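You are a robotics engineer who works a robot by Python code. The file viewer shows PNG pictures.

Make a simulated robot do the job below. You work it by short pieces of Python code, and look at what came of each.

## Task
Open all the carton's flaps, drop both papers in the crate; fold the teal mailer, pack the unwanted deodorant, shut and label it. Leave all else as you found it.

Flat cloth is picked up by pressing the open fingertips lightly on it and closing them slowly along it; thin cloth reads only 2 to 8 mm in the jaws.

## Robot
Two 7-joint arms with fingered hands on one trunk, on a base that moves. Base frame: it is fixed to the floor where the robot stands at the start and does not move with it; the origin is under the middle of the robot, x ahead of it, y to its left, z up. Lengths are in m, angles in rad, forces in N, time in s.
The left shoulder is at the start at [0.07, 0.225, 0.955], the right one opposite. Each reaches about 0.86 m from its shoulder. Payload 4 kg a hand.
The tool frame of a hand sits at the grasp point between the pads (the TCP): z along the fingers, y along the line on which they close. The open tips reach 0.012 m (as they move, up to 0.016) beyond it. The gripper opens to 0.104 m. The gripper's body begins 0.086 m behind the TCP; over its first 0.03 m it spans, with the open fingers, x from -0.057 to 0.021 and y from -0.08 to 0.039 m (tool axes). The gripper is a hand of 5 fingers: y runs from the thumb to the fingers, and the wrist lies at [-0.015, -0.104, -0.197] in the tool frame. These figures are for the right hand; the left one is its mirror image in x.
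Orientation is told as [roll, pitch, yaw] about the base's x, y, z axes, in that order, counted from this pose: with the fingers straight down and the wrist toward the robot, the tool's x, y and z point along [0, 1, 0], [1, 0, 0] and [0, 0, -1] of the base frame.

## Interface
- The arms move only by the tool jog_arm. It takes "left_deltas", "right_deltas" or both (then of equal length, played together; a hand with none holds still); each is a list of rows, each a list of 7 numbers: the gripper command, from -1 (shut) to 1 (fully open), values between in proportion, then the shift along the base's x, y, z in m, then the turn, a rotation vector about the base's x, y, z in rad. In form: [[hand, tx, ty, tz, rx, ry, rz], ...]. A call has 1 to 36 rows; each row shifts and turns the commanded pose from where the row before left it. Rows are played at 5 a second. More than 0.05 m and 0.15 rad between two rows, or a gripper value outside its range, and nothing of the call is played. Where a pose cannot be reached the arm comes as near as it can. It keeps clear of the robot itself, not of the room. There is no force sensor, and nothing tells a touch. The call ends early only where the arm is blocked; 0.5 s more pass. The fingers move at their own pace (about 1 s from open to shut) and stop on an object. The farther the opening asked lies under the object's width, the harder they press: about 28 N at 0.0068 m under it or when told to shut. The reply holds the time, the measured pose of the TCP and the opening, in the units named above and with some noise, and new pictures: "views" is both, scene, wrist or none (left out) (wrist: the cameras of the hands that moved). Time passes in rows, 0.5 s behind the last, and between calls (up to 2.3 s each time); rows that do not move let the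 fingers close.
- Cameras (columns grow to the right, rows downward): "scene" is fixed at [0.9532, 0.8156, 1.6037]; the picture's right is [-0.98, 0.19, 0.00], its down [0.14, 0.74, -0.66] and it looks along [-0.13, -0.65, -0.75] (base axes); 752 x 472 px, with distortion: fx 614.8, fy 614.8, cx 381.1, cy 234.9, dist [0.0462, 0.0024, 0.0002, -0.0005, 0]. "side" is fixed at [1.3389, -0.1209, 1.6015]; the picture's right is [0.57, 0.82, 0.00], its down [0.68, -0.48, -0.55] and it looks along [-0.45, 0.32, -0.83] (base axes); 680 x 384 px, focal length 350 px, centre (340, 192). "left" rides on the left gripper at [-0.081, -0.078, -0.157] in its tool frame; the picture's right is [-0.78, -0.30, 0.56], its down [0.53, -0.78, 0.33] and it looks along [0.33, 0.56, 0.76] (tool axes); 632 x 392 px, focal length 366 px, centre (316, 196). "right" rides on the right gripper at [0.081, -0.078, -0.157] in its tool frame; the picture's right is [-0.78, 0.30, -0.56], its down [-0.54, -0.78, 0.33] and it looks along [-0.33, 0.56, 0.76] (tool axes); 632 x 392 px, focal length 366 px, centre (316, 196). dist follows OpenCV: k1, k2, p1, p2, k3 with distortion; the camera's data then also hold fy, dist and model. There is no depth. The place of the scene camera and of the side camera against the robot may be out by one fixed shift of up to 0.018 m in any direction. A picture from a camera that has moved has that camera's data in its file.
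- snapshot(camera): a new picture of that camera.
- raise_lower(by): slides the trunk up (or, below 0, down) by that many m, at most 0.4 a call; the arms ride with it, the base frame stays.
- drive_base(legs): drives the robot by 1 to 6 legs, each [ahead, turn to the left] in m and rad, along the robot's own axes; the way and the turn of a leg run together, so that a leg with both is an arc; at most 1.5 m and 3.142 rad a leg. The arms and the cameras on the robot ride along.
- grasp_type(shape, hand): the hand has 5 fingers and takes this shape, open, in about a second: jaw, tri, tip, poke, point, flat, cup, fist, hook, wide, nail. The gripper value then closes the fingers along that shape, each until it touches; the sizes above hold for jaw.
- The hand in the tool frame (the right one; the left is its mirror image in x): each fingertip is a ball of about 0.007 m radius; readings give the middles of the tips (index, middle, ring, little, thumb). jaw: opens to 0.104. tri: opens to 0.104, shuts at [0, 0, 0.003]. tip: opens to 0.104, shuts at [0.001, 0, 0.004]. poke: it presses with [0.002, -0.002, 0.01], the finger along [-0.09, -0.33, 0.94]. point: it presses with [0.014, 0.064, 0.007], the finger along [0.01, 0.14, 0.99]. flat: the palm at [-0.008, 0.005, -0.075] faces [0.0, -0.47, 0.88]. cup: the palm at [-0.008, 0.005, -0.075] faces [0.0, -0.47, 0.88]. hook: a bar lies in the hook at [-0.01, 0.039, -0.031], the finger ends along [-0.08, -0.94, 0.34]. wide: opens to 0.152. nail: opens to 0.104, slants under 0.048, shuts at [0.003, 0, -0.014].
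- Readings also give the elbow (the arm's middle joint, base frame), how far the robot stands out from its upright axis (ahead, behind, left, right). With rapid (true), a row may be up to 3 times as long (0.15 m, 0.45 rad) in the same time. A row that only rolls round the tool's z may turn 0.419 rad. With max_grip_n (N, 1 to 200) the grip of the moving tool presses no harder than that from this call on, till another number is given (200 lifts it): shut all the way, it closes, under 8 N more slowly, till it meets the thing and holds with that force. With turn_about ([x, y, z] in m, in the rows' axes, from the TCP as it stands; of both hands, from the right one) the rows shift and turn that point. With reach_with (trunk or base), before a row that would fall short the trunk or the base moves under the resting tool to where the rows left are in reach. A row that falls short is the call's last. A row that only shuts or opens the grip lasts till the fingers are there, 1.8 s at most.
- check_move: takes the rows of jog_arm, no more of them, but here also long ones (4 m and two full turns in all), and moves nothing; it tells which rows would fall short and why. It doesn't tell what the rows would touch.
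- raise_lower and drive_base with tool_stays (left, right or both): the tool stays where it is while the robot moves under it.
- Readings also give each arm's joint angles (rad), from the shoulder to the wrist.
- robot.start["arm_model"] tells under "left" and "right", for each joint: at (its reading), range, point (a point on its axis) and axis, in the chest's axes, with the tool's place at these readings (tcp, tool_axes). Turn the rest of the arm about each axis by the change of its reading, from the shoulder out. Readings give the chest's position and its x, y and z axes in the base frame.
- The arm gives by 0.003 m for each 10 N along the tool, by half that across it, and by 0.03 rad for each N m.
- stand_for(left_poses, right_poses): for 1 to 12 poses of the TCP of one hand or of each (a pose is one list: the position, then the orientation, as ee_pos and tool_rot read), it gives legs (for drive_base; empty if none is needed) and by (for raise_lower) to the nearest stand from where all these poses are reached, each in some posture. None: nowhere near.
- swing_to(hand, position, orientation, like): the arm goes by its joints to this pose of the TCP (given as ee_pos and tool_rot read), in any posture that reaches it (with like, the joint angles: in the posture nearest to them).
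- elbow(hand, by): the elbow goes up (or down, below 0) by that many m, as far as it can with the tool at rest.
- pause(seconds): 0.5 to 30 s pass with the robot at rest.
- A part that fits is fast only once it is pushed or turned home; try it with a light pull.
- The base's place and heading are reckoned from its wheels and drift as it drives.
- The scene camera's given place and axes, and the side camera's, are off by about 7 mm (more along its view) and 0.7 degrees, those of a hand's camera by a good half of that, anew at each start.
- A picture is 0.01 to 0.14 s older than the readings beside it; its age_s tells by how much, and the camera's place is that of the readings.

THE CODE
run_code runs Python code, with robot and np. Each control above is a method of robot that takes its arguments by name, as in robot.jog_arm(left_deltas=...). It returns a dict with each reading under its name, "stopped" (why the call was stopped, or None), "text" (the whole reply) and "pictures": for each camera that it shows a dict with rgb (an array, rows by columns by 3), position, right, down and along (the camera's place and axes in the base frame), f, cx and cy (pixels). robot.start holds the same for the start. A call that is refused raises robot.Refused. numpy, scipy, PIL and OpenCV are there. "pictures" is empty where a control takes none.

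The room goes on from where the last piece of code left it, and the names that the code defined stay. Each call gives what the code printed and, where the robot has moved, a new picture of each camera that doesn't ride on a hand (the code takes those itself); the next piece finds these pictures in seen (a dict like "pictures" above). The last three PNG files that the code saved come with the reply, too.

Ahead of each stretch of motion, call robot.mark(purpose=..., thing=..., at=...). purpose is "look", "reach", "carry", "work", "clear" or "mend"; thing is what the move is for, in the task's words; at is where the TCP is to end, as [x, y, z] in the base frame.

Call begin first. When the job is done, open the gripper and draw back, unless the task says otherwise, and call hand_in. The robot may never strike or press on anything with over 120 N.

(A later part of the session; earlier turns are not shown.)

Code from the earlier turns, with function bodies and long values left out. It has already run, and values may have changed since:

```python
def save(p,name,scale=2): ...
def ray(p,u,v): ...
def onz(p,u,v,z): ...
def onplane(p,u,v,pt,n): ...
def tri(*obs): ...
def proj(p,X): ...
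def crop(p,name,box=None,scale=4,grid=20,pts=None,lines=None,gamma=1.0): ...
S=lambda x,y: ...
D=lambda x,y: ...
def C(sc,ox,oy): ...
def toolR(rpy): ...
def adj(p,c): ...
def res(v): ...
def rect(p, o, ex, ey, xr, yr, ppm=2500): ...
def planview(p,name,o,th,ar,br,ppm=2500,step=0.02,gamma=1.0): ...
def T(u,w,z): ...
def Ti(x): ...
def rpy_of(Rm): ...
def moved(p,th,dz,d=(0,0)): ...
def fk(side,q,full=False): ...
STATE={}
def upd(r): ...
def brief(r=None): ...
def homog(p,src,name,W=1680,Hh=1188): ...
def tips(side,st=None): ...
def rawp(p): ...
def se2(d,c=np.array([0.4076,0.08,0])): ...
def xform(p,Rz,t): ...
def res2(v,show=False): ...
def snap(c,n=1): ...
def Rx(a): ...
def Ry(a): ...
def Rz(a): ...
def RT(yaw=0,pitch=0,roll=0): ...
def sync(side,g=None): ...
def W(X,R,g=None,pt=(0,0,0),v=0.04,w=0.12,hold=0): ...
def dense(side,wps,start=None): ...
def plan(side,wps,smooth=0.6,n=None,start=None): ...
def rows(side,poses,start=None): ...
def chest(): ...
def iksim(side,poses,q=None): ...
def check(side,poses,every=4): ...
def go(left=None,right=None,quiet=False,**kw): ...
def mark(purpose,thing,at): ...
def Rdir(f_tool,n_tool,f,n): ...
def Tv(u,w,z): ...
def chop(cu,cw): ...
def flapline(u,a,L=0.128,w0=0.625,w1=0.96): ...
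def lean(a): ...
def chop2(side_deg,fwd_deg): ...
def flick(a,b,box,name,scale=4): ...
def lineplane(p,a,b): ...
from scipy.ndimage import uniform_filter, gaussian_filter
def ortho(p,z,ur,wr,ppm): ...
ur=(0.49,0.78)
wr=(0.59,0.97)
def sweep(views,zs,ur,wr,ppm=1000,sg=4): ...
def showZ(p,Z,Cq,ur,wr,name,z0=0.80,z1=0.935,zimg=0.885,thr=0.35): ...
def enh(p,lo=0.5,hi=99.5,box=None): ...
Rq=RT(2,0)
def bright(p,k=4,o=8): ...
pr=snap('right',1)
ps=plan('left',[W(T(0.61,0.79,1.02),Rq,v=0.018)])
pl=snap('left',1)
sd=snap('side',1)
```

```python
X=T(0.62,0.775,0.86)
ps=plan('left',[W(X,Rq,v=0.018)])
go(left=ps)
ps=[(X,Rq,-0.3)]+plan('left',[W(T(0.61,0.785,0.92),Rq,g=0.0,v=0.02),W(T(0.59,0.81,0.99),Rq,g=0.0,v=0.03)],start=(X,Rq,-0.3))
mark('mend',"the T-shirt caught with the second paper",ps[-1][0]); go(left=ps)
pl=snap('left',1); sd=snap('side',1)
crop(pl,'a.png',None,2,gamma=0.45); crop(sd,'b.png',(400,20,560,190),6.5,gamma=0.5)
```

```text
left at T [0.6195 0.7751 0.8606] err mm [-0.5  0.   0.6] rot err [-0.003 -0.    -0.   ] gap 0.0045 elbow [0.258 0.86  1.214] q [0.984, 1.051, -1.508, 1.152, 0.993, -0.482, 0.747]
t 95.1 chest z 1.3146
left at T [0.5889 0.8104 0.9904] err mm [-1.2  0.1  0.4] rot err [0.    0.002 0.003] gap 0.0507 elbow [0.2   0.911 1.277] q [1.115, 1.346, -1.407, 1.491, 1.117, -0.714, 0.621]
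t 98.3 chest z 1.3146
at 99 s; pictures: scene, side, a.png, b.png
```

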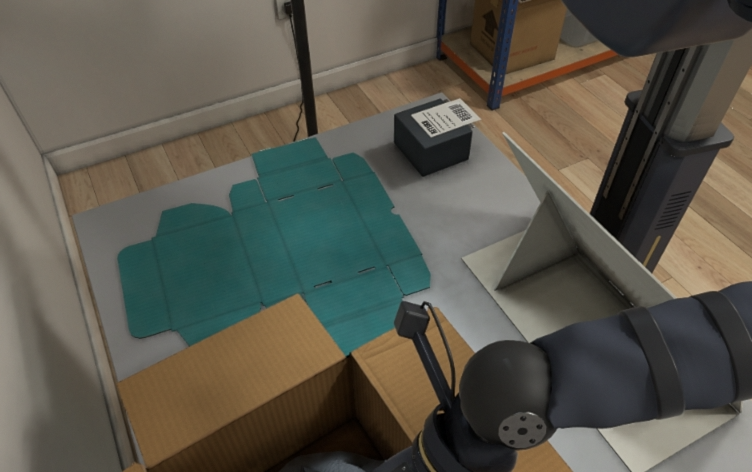

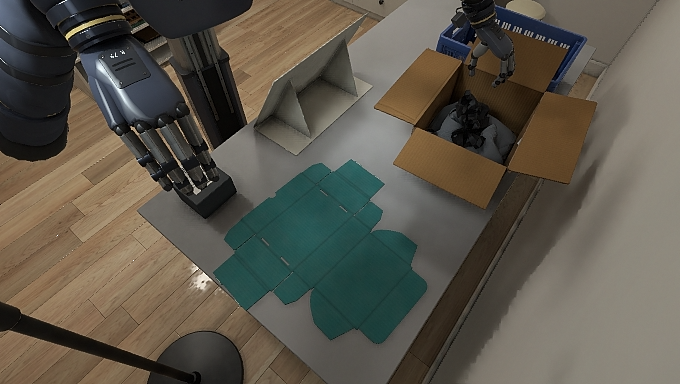

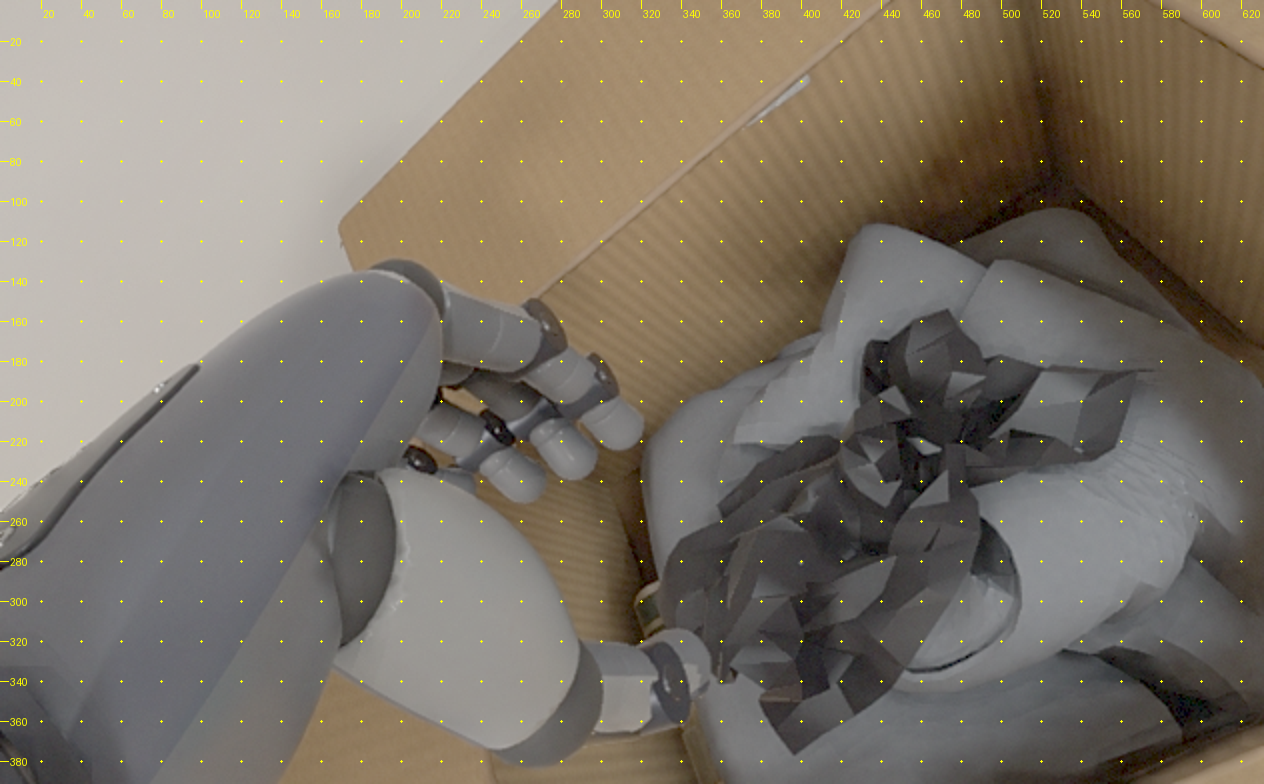

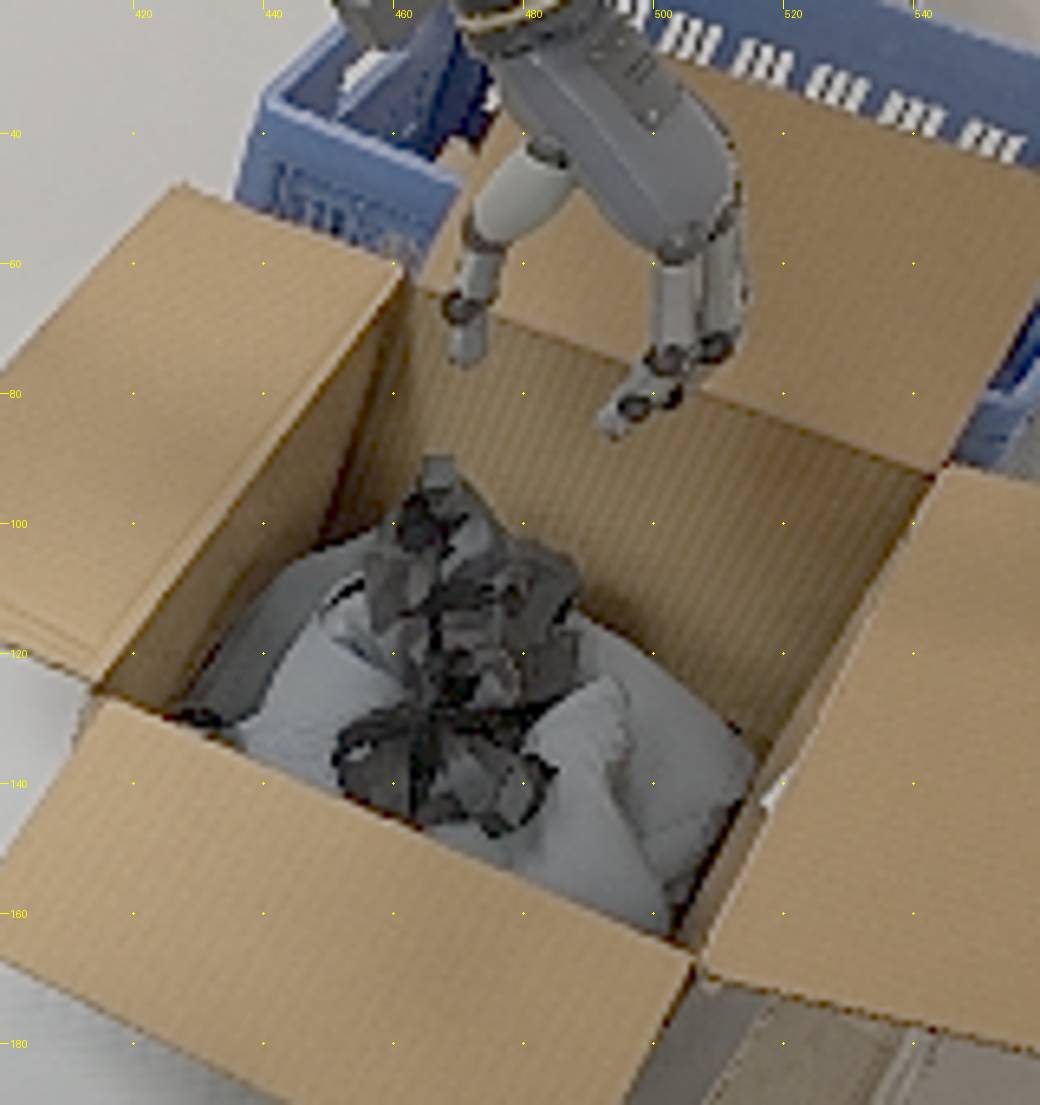

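```python
pl=snap('left',5); sd=snap('side',6)
b=(320,130,600,392); crop(pl,'a.png',b,4,gamma=0.42); crop(sd,'b.png',(435,80,515,160),13,gamma=0.42,grid=10)
def sweep2(views,zs,ur,wr,ppm=1000,sg=5):
    cost=[]
    for z in zs:
        Is=[]
        for p in views:
            a=ortho(p,z,ur,wr,ppm).astype(np.float32); mk=(a.sum(2)>0)
            g=np.log(a.mean(2)+8); g=gaussian_filter(g,1.2); g=g-gaussian_filter(g,sg*1.5); g=g/np.sqrt(gaussian_filter(g*g,sg)+2e-3)
            Is.append(g*mk)
        s=0
        for i in range(len(Is)):
            for j in range(i): s=s+gaussian_filter(Is[i]*Is[j],sg*1.3)
        cost.append(s)
    cost=np.array(cost); return zs[cost.argmax(0)],cost.max(0)
Z,Cq=sweep2([pl,sd],np.arange(0.79,0.935,0.002),ur,wr)
showZ(bright(pl,2.5,0),Z,Cq,ur,wr,'c.png',thr=0.25,zimg=0.865)
```

```text
at 100 s; pictures: a.png, b.png, c.png
```

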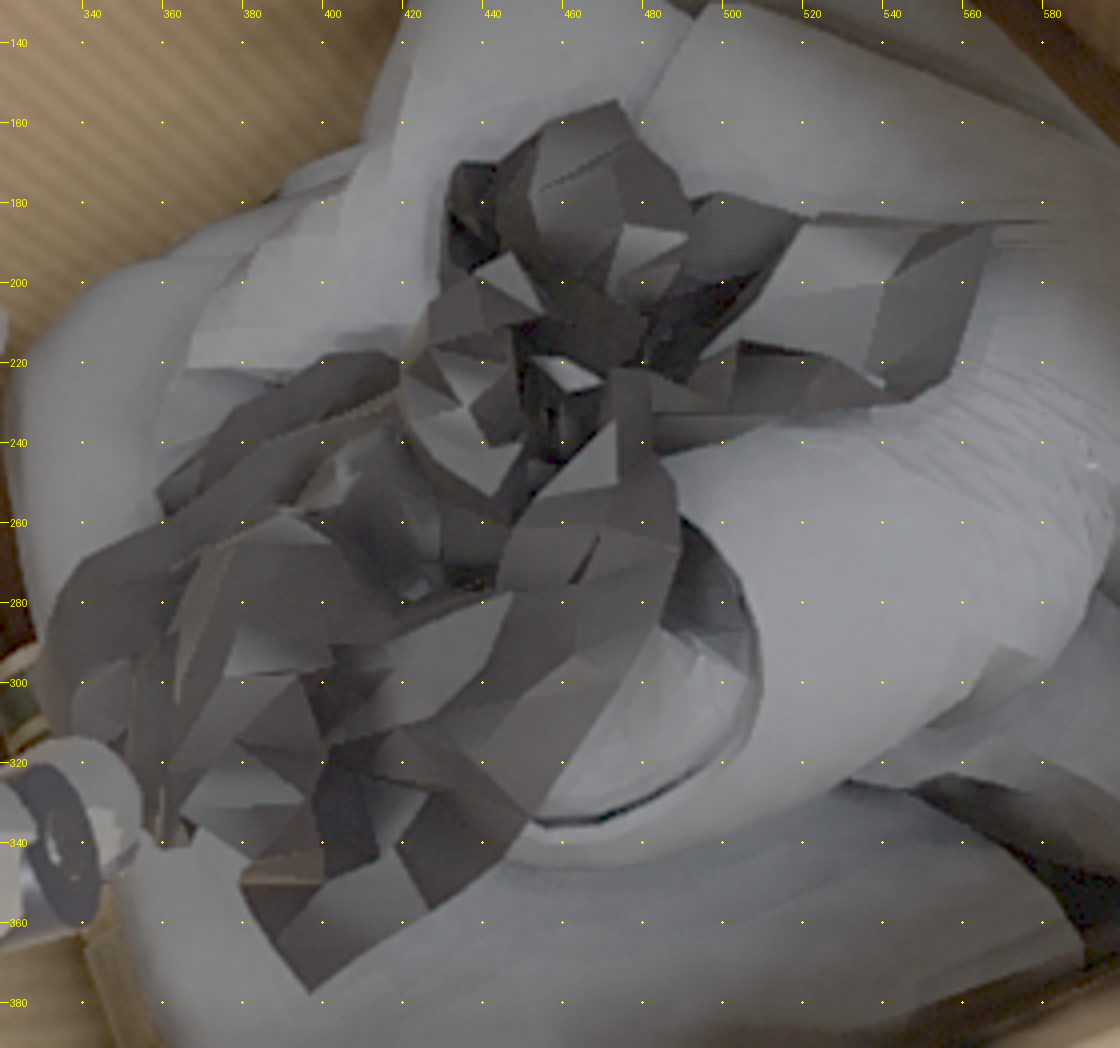

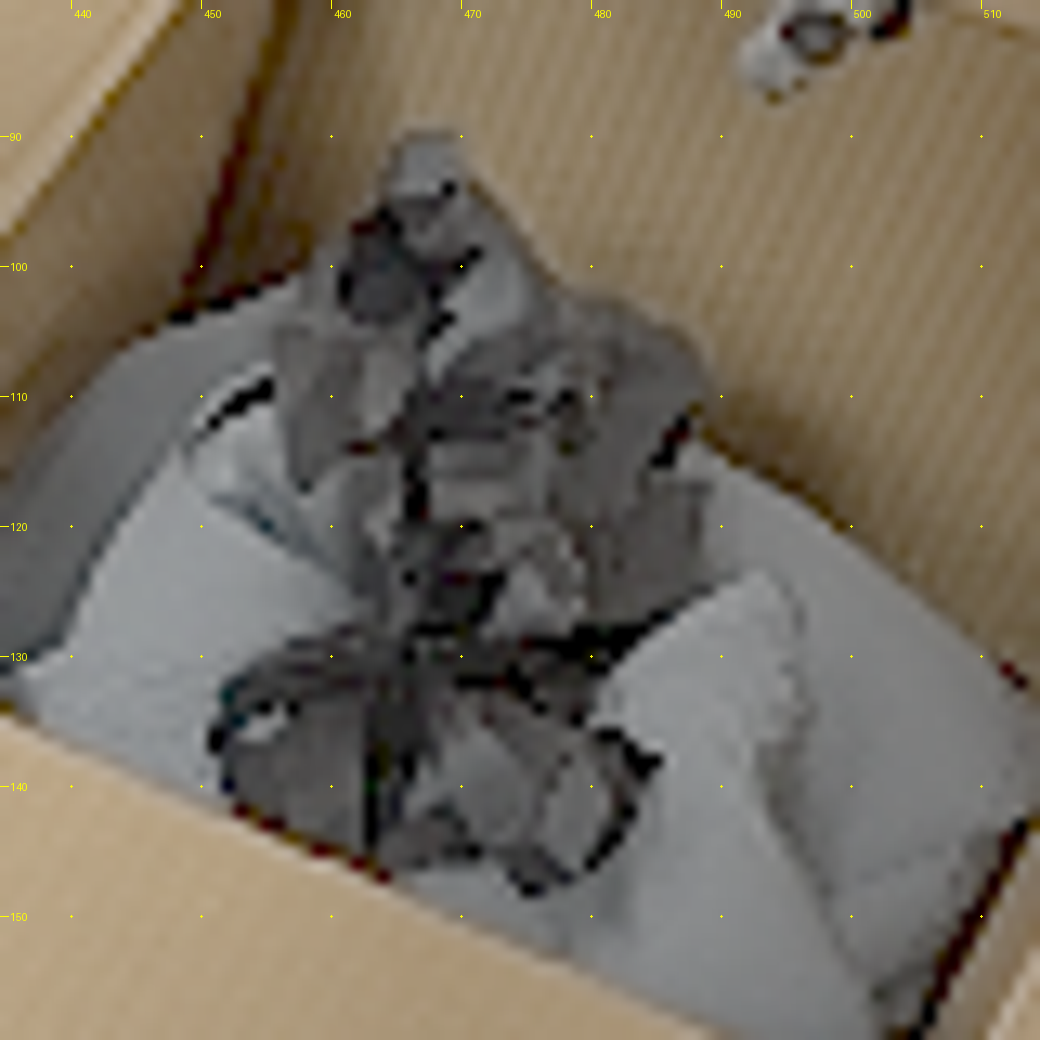

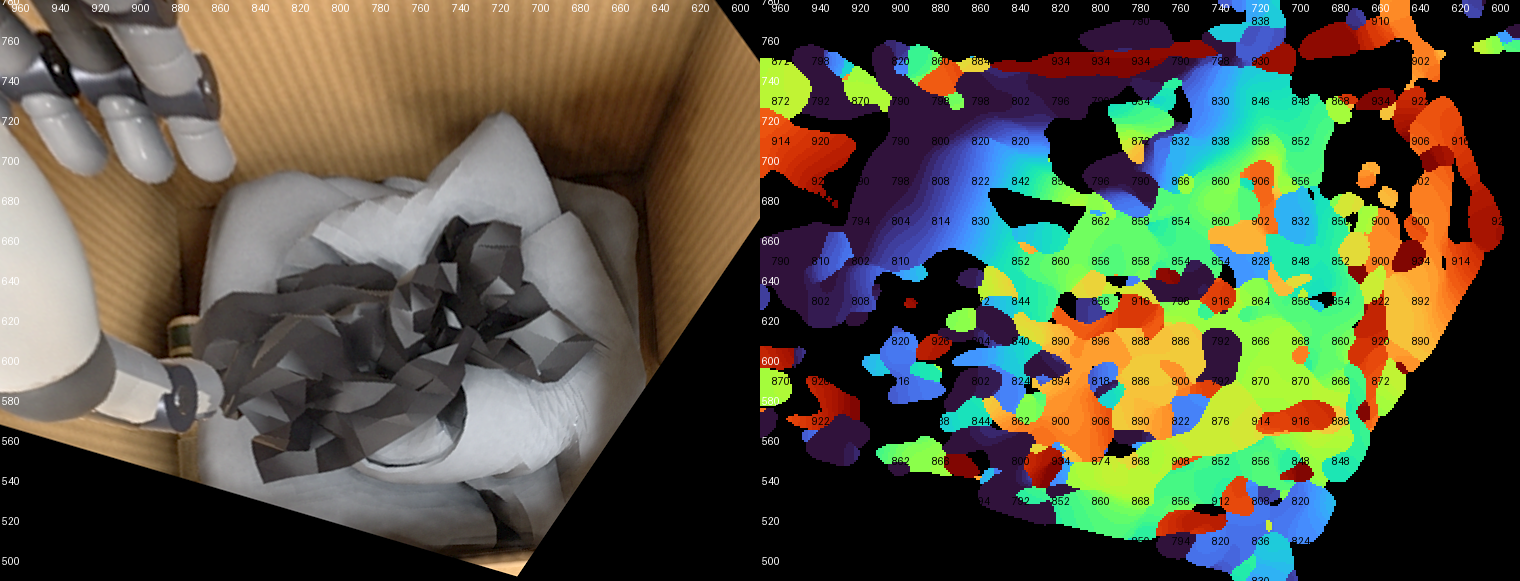

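```python
def epi(p,uv,q,zs): return [(round(z,3),Ti(onz(p,*uv,z)).round(3).tolist()[:2],proj(q,onz(p,*uv,z))[0].round(1).tolist()) for z in zs]
for uv in [(397,377),(380,350),(360,340),(428,357),(451,334),(360,254),(332,290),(390,257),(447,278)]:
    print(uv,epi(pl,uv,sd,[0.84,0.86,0.88,0.90,0.92]))
```

```text
(397, 377) [(0.84, [0.541, 0.848], [459.1, 104.4]), (0.86, [0.539, 0.84], [459.2, 100.6]), (0.88, [0.538, 0.832], [459.3, 96.7]), (0.9, [0.536, 0.824], [459.3, 92.7]), (0.92, [0.534, 0.816], [459.4, 88.5])]
(380, 350) [(0.84, [0.564, 0.854], [466.8, 106.5]), (0.86, [0.561, 0.846], [466.5, 102.7]), (0.88, [0.558, 0.837], [466.2, 98.6]), (0.9, [0.555, 0.829], [465.8, 94.5]), (0.92, [0.551, 0.82], [465.5, 90.2])]
(360, 340) [(0.84, [0.578, 0.869], [472.9, 105.9]), (0.86, [0.574, 0.859], [472.3, 102.0]), (0.88, [0.57, 0.85], [471.7, 98.0]), (0.9, [0.566, 0.84], [471.1, 93.9]), (0.92, [0.561, 0.831], [470.4, 89.6])]
(428, 357) [(0.84, [0.546, 0.818], [456.0, 110.4]), (0.86, [0.544, 0.812], [456.2, 106.3]), (0.88, [0.542, 0.806], [456.5, 102.1]), (0.9, [0.54, 0.799], [456.7, 97.7]), (0.92, [0.538, 0.793], [457.0, 93.1])]
(451, 334) [(0.84, [0.555, 0.794], [454.9, 116.1]), (0.86, [0.553, 0.789], [455.2, 111.6]), (0.88, [0.55, 0.785], [455.4, 107.1]), (0.9, [0.547, 0.78], [455.7, 102.3]), (0.92, [0.545, 0.775], [456.1, 97.4])]
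(360, 254) [(0.84, [0.649, 0.84], [490.1, 121.2]), (0.86, [0.64, 0.833], [488.6, 116.4]), (0.88, [0.631, 0.825], [487.1, 111.5]), (0.9, [0.623, 0.817], [485.5, 106.5]), (0.92, [0.614, 0.81], [483.9, 101.3])]
(332, 290) [(0.84, [0.63, 0.881], [490.1, 111.1]), (0.86, [0.623, 0.87], [488.6, 106.9]), (0.88, [0.615, 0.86], [487.1, 102.7]), (0.9, [0.607, 0.85], [485.6, 98.2]), (0.92, [0.6, 0.84], [484.0, 93.6])]
(390, 257) [(0.84, [0.633, 0.814], [481.2, 123.6]), (0.86, [0.625, 0.808], [480.2, 118.7]), (0.88, [0.617, 0.802], [479.1, 113.7]), (0.9, [0.609, 0.796], [478.0, 108.5]), (0.92, [0.602, 0.791], [476.9, 103.1])]
(447, 278) [(0.84, [0.594, 0.777], [464.0, 124.9]), (0.86, [0.589, 0.774], [463.8, 120.0]), (0.88, [0.584, 0.77], [463.6, 114.9]), (0.9, [0.579, 0.767], [463.4, 109.6]), (0.92, [0.574, 0.763], [463.3, 104.1])]
at 100 s; pictures: none, as the robot has not moved
```

```python
X=T(0.577,0.822,0.895)
ps=plan('left',[W(T(0.58,0.82,0.95),Rq,g=0.55,v=0.014),W(X,Rq,v=0.018)])
mark('mend',"the second paper",X); go(left=ps)
pl=snap('left',1); crop(pl,'a.png',None,2,gamma=0.45)
go(left=[(X,Rq,g) for g in np.linspace(0.3,-1,6)]+[(X,Rq,-1)])
pl=snap('left',1); crop(pl,'b.png',None,2,gamma=0.45)
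```

```text
left at T [0.5767 0.8236 0.8923] err mm [-0.7  1.4 -2.7] rot err [0.    0.002 0.003] gap 0.0803 elbow [0.215 0.901 1.249] q [1.007, 1.271, -1.541, 1.358, 1.023, -0.471, 0.737]
t 102.4 chest z 1.3139
left at T [0.5768 0.8236 0.8926] err mm [-0.6  1.4 -2.4] rot err [0.    0.002 0.003] gap 0.0157 elbow [0.213 0.899 1.25 ] q [1.007, 1.271, -1.541, 1.358, 1.021, -0.473, 0.737]
t 105.9 chest z 1.3139
at 106 s; pictures: scene, side, a.png, b.png
```

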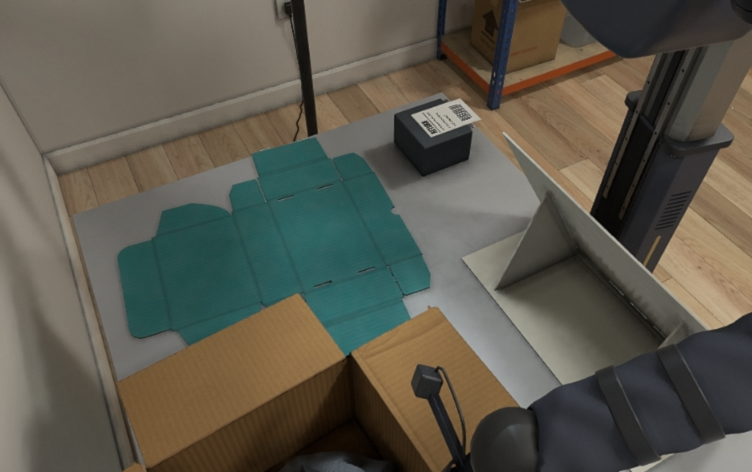

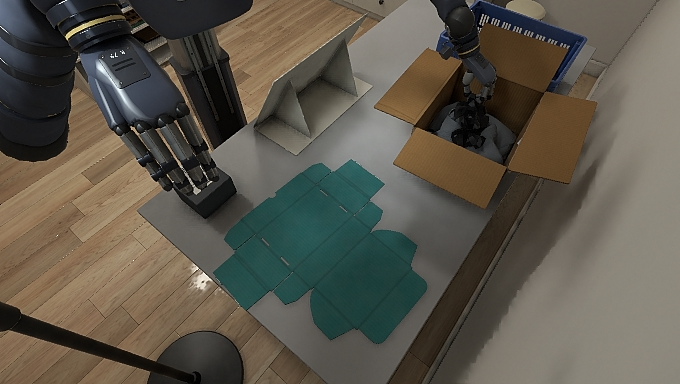

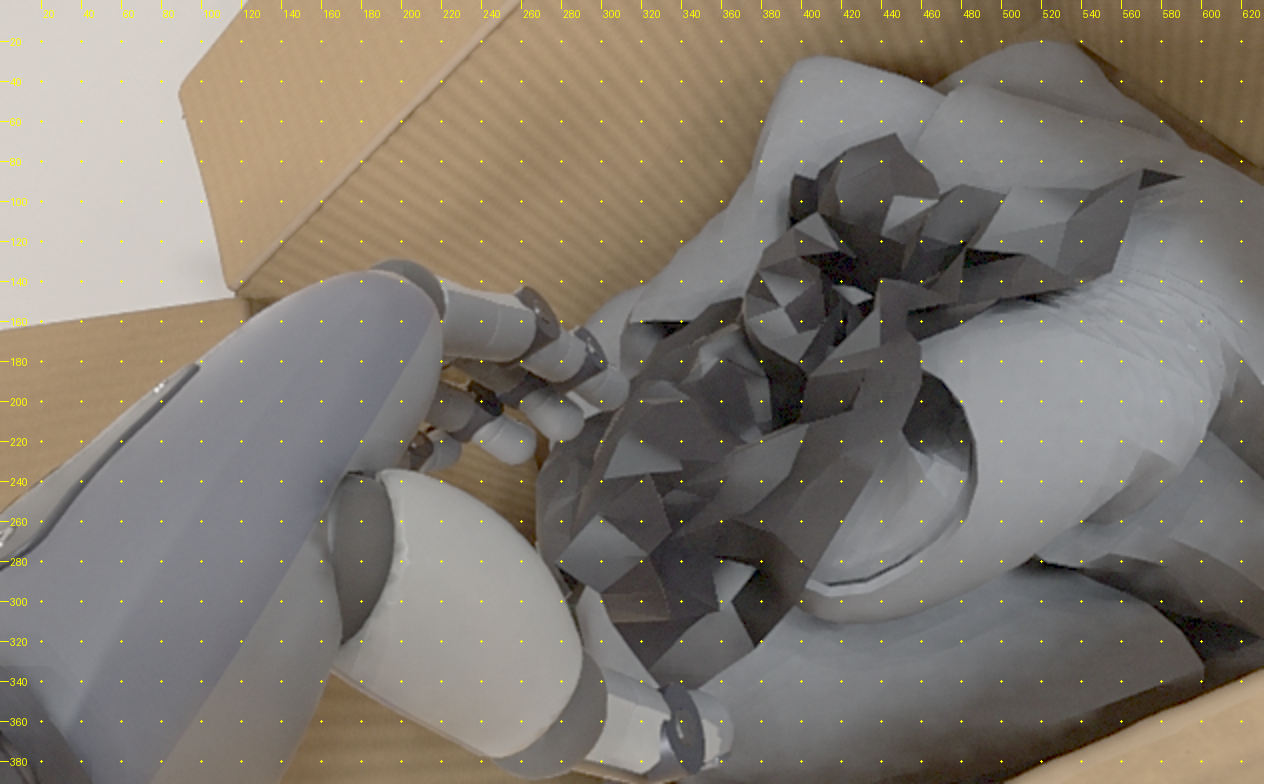

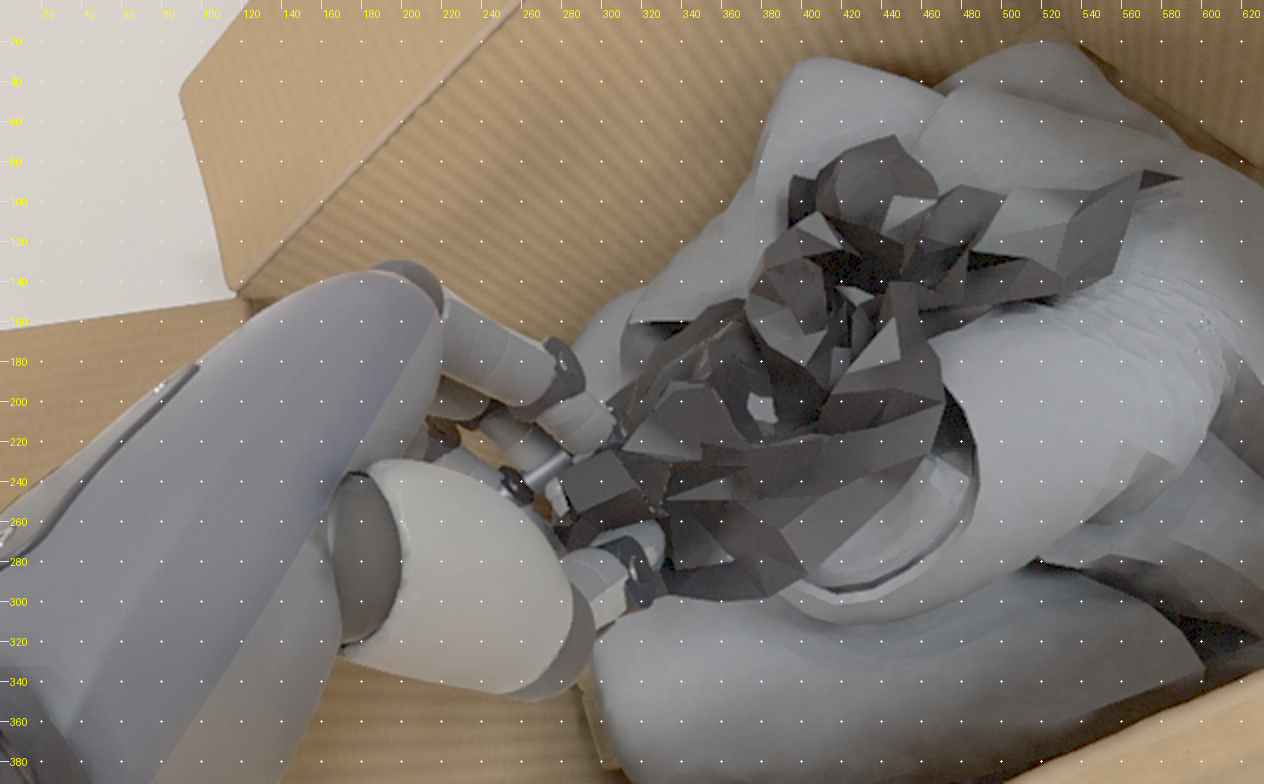

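```python
ps=plan('left',[W(T(0.578,0.82,0.92),Rq,v=0.012),W(T(0.58,0.81,1.03),Rq,v=0.022)])
mark('carry',"the second paper",T(0.537,1.168,0.97)); go(left=ps)
pl=snap('left',1); sd=snap('side',1)
crop(pl,'a.png',None,2,gamma=0.45); crop(sd,'b.png',(400,20,560,190),6.5,gamma=0.5)
```

```text
left at T [0.5798 0.8132 1.0289] err mm [-1.1  3.  -1.1] rot err [0.    0.002 0.003] gap 0.0025 elbow [0.188 0.919 1.288] q [1.187, 1.41, -1.389, 1.576, 1.154, -0.805, 0.6]
t 108.6 chest z 1.3138
at 109 s; pictures: scene, side, a.png, b.png
```

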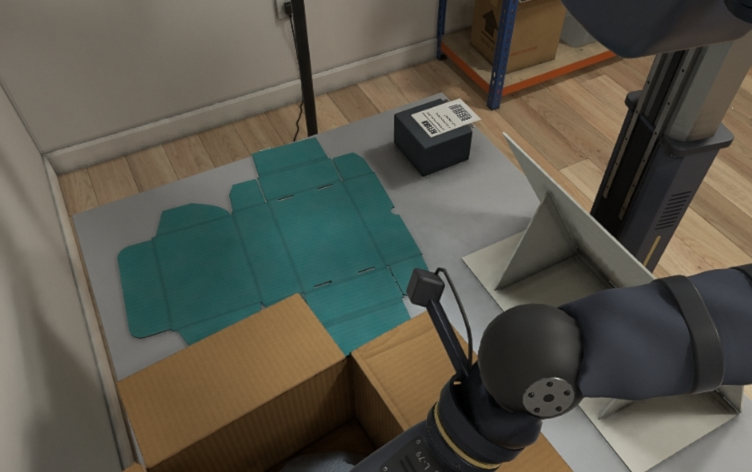

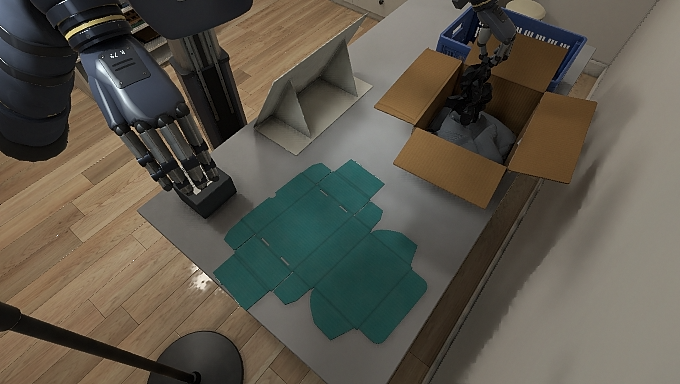

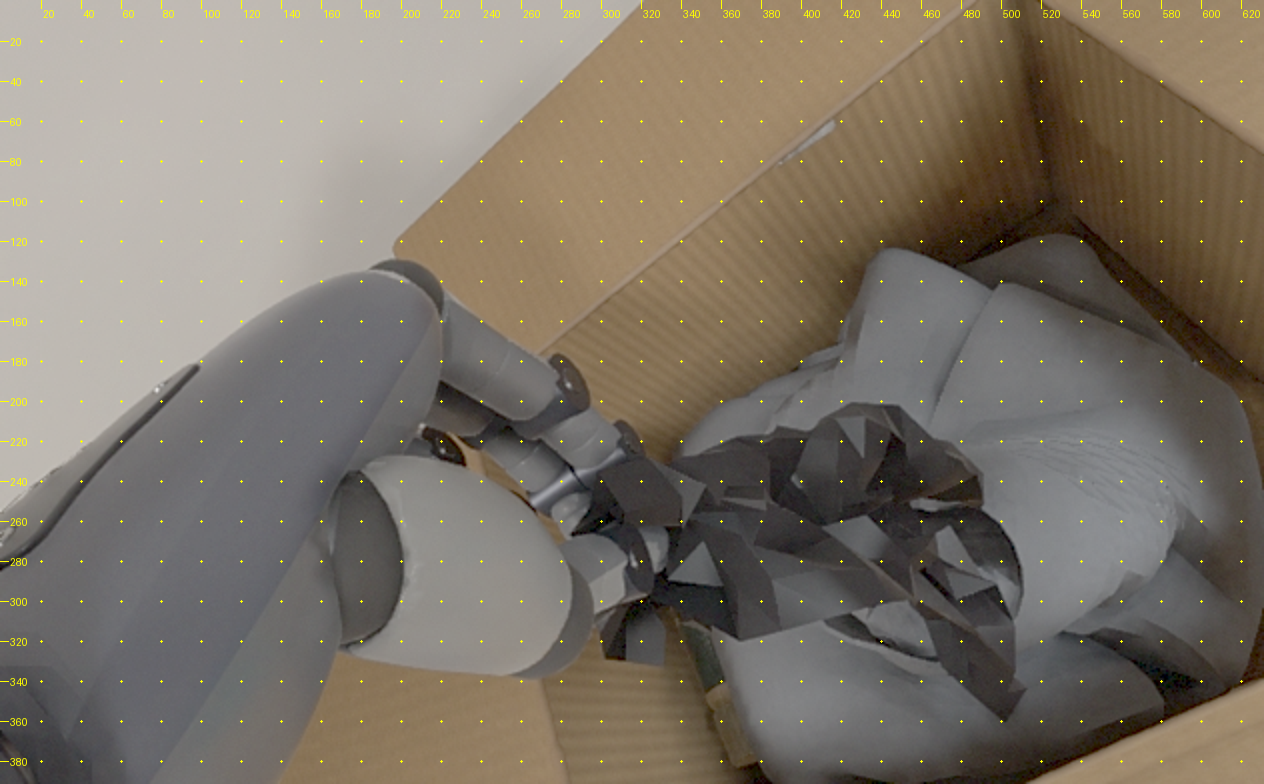

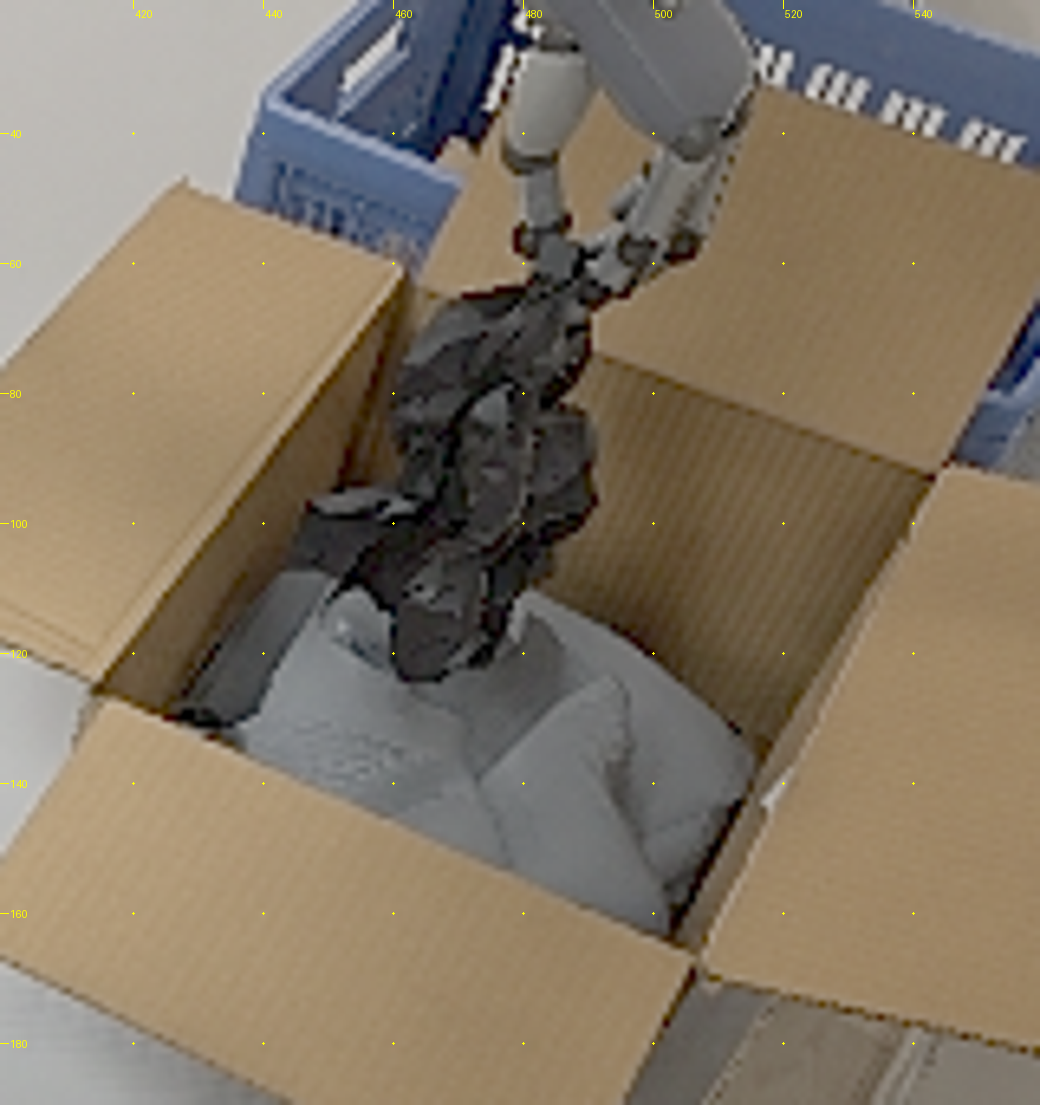

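```python
wps=[W(T(0.565,0.85,1.15),RT(8,-3),v=0.035),W(T(0.53,1.02,1.18),RT(30,-9),w=0.13),W(T(0.51,1.175,1.13),RT(55,-15),w=0.13),W(T(0.51,1.18,0.98),RT(60,-17),v=0.03)]
ps=plan('left',wps); check('left',ps,6); go(left=ps)
pl=snap('left',1); sd=snap('side',1)
crop(pl,'a.png',None,2,gamma=0.55); crop(sd,'b.png',(400,0,600,190),5,gamma=0.5)
```

```text
0 tcp [0.579 0.811 1.034] elbow [0.186 0.921 1.29 ] wrist [0.474 0.822 1.231] q [ 1.19  1.41 -1.39  1.58  1.15 -0.81  0.61] err 0.0000
6 tcp [0.549 0.927 1.164] elbow [0.121 0.944 1.32 ] wrist [0.427 0.902 1.35 ] q [ 1.35  1.63 -1.26  1.61  1.18 -1.03  0.61] err 0.0000
12 tcp [0.513 1.15  1.137] elbow [0.113 0.946 1.32 ] wrist [0.408 1.043 1.303] q [ 1.29  1.66 -1.36  1.18  0.96 -0.85  0.91] err 0.0000
18 tcp [0.51  1.18  0.984] elbow [0.17  0.928 1.282] wrist [0.418 1.051 1.142] q [ 1.04  1.45 -1.62  0.91  0.75 -0.57  1.51] err 0.0000
19 tcp [0.51 1.18 0.98] elbow [0.172 0.927 1.28 ] wrist [0.418 1.051 1.138] q [ 1.03  1.44 -1.62  0.9   0.74 -0.56  1.52] err 0.0000
20 rows; every row is in reach
left fingertips at the last pose, as now bent (base frame): [[0.749, 0.986, 0.979], [0.731, 0.986, 0.979], [0.713, 0.986, 0.981], [0.698, 0.988, 0.993], [0.742, 0.976, 0.978]]
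left at T [0.5097 1.1813 0.9799] err mm [-0.7  1.2 -0.1] rot err [ 0.003  0.001 -0.001] gap 0.0009 elbow [0.172 0.926 1.278] q [0.99, 1.433, -1.588, 0.887, 0.738, -0.552, 1.524]
t 115.2 chest z 1.3171
at 115 s; pictures: scene, side, a.png, b.png
```

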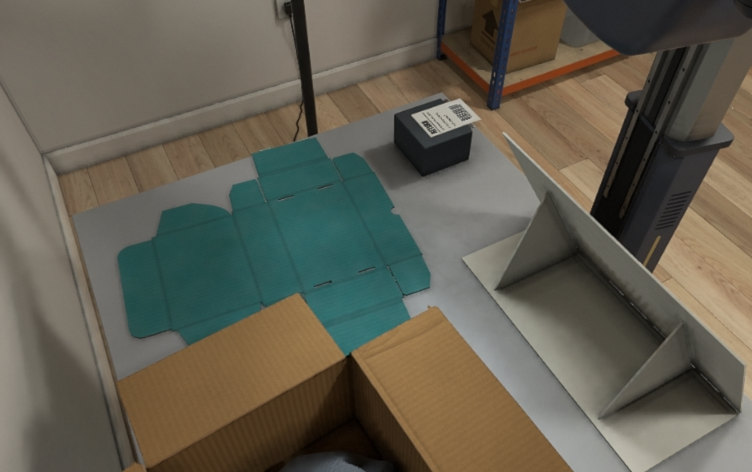

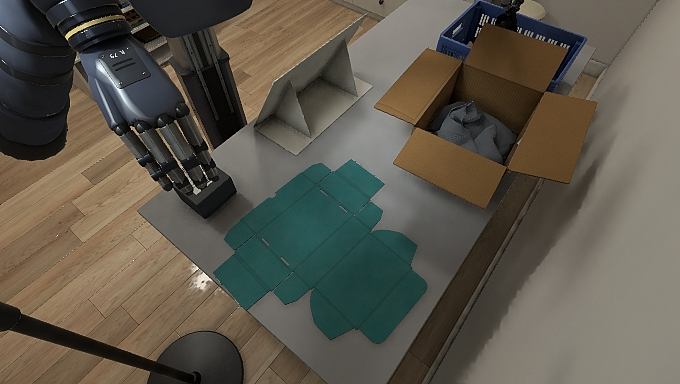

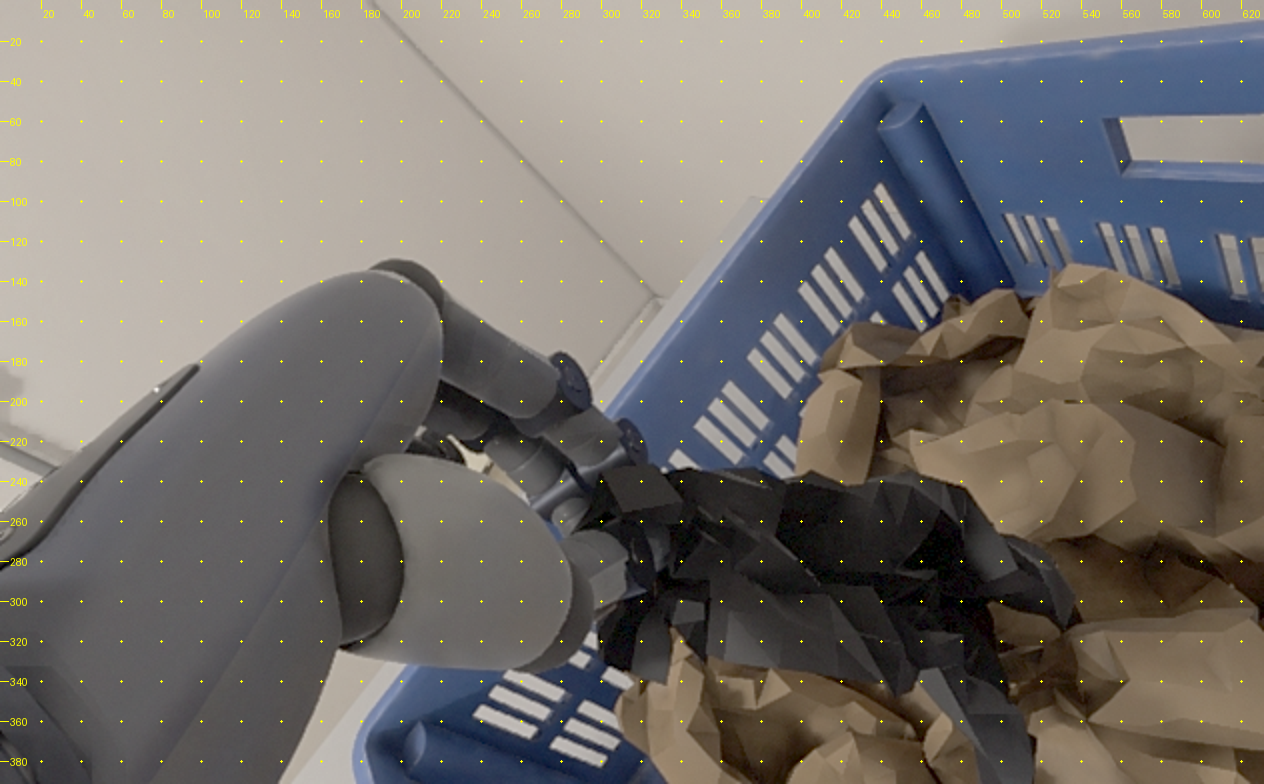

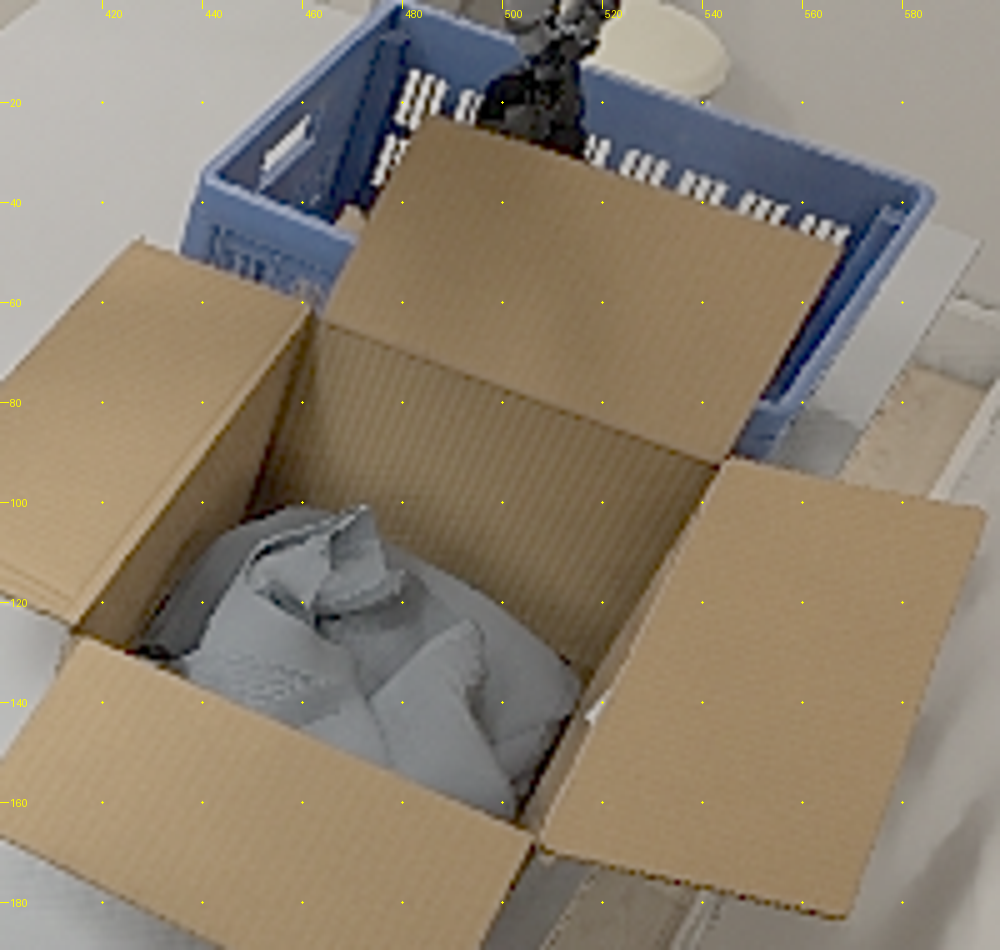

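```python
X=T(0.515,1.18,0.955); Rd=RT(60,-17)
ps=plan('left',[W(X,Rd,v=0.02)],smooth=0.3); go(left=ps)
mark('clear',"the second paper",T(0.515,1.15,1.06))
ps=[(X,Rd,0.7)]+plan('left',[W(T(0.515,1.15,1.06),RT(55,-14),g=0.7,v=0.035)],start=(X,Rd,0.7)); go(left=ps)
pl=snap('left',1); sd=snap('side',1)
crop(pl,'a.png',None,2,gamma=0.55)
```

```text
left at T [0.5163 1.1798 0.9547] err mm [ 1.4  0.2 -0.3] rot err [ 0.003  0.003 -0.   ] gap 0.0009 elbow [0.186 0.915 1.264] q [0.942, 1.358, -1.595, 0.784, 0.747, -0.501, 1.55]
t 116.9 chest z 1.3171
left at T [0.515  1.1509 1.0609] err mm [-0.3  0.9  0.9] rot err [-0.001  0.001  0.005] gap 0.0871 elbow [0.135 0.941 1.312] q [1.11, 1.585, -1.436, 1.119, 0.866, -0.728, 1.201]
t 119.3 chest z 1.3171
at 120 s; pictures: scene, side, a.png
```

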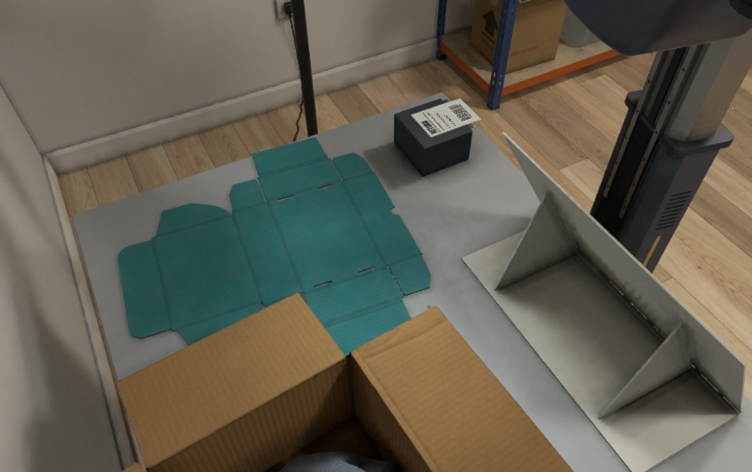

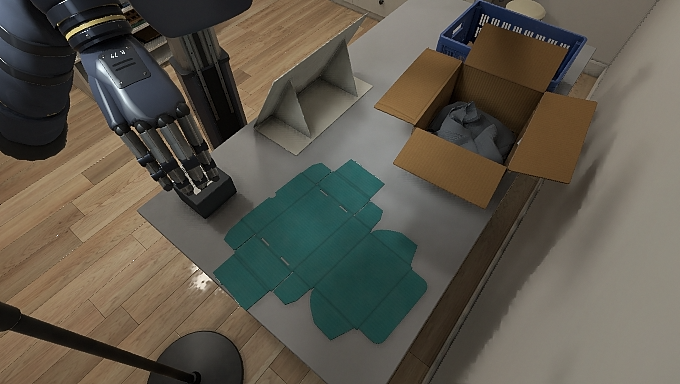

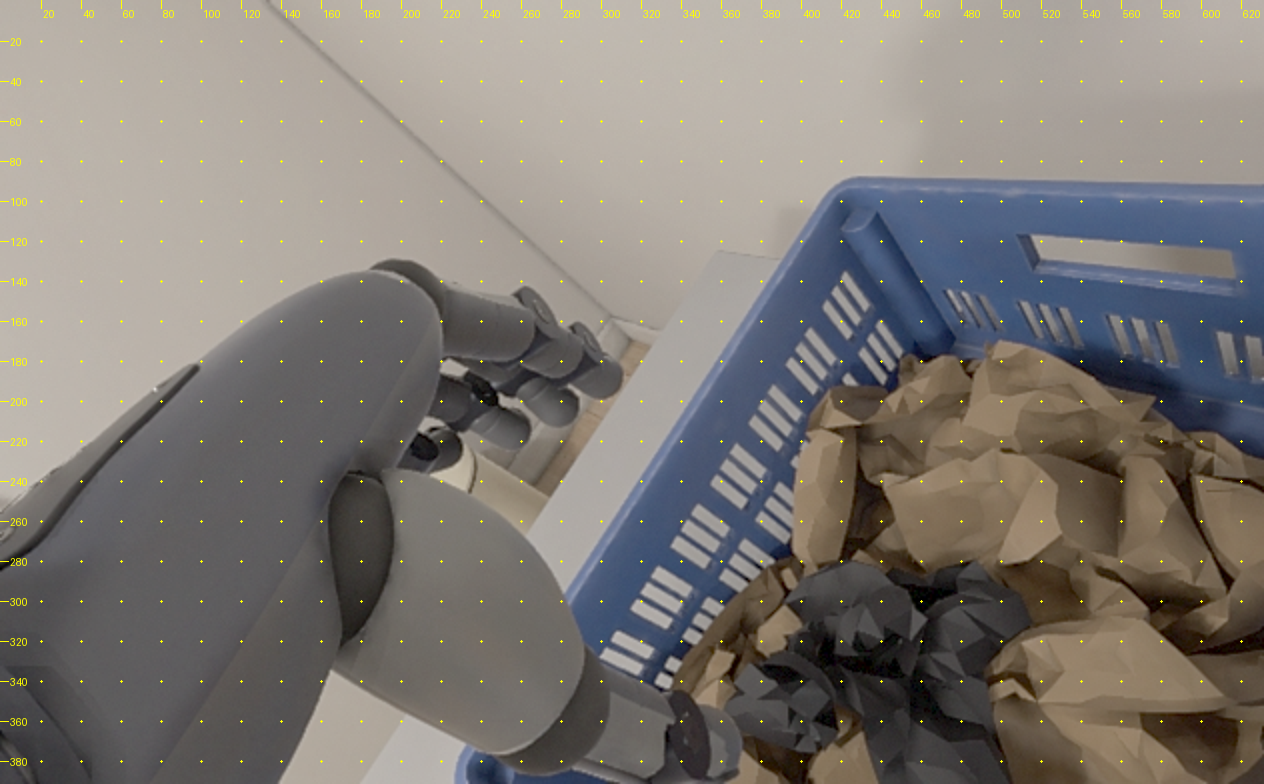

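```python
sync('left')
ps=plan('left',[W(T(0.52,0.985,1.055),RT(15,-5),g=0.3,w=0.14)])
mark('reach',"the teal mailer",T(0.41,0.34,0.80)); go(left=ps)
plG=snap('left',4); crop(plG,'a.png',None,2,gamma=0.55)
upd(robot.grasp_type(shape='nail',hand='right')); print(STATE['right_fingertips'],STATE['right_finger_gap'])
```

```text
left at T [0.5206 0.9848 1.0546] err mm [ 0.6 -0.  -0.4] rot err [ 0.    -0.004 -0.005] gap 0.0693 elbow [0.103 0.948 1.327] q [1.079, 1.707, -1.375, 1.485, 1.356, -0.588, 0.447]
t 121.7 chest z 1.311
[[0.0, 0.0577, 0.0031], [-0.0095, -0.0027, -0.0424], [-0.0249, -0.007, -0.0498], [-0.0368, -0.0095, -0.0557], [0.0, -0.0592, 0.0026]] 0.1036
at 124 s; pictures: scene, side, a.png
```

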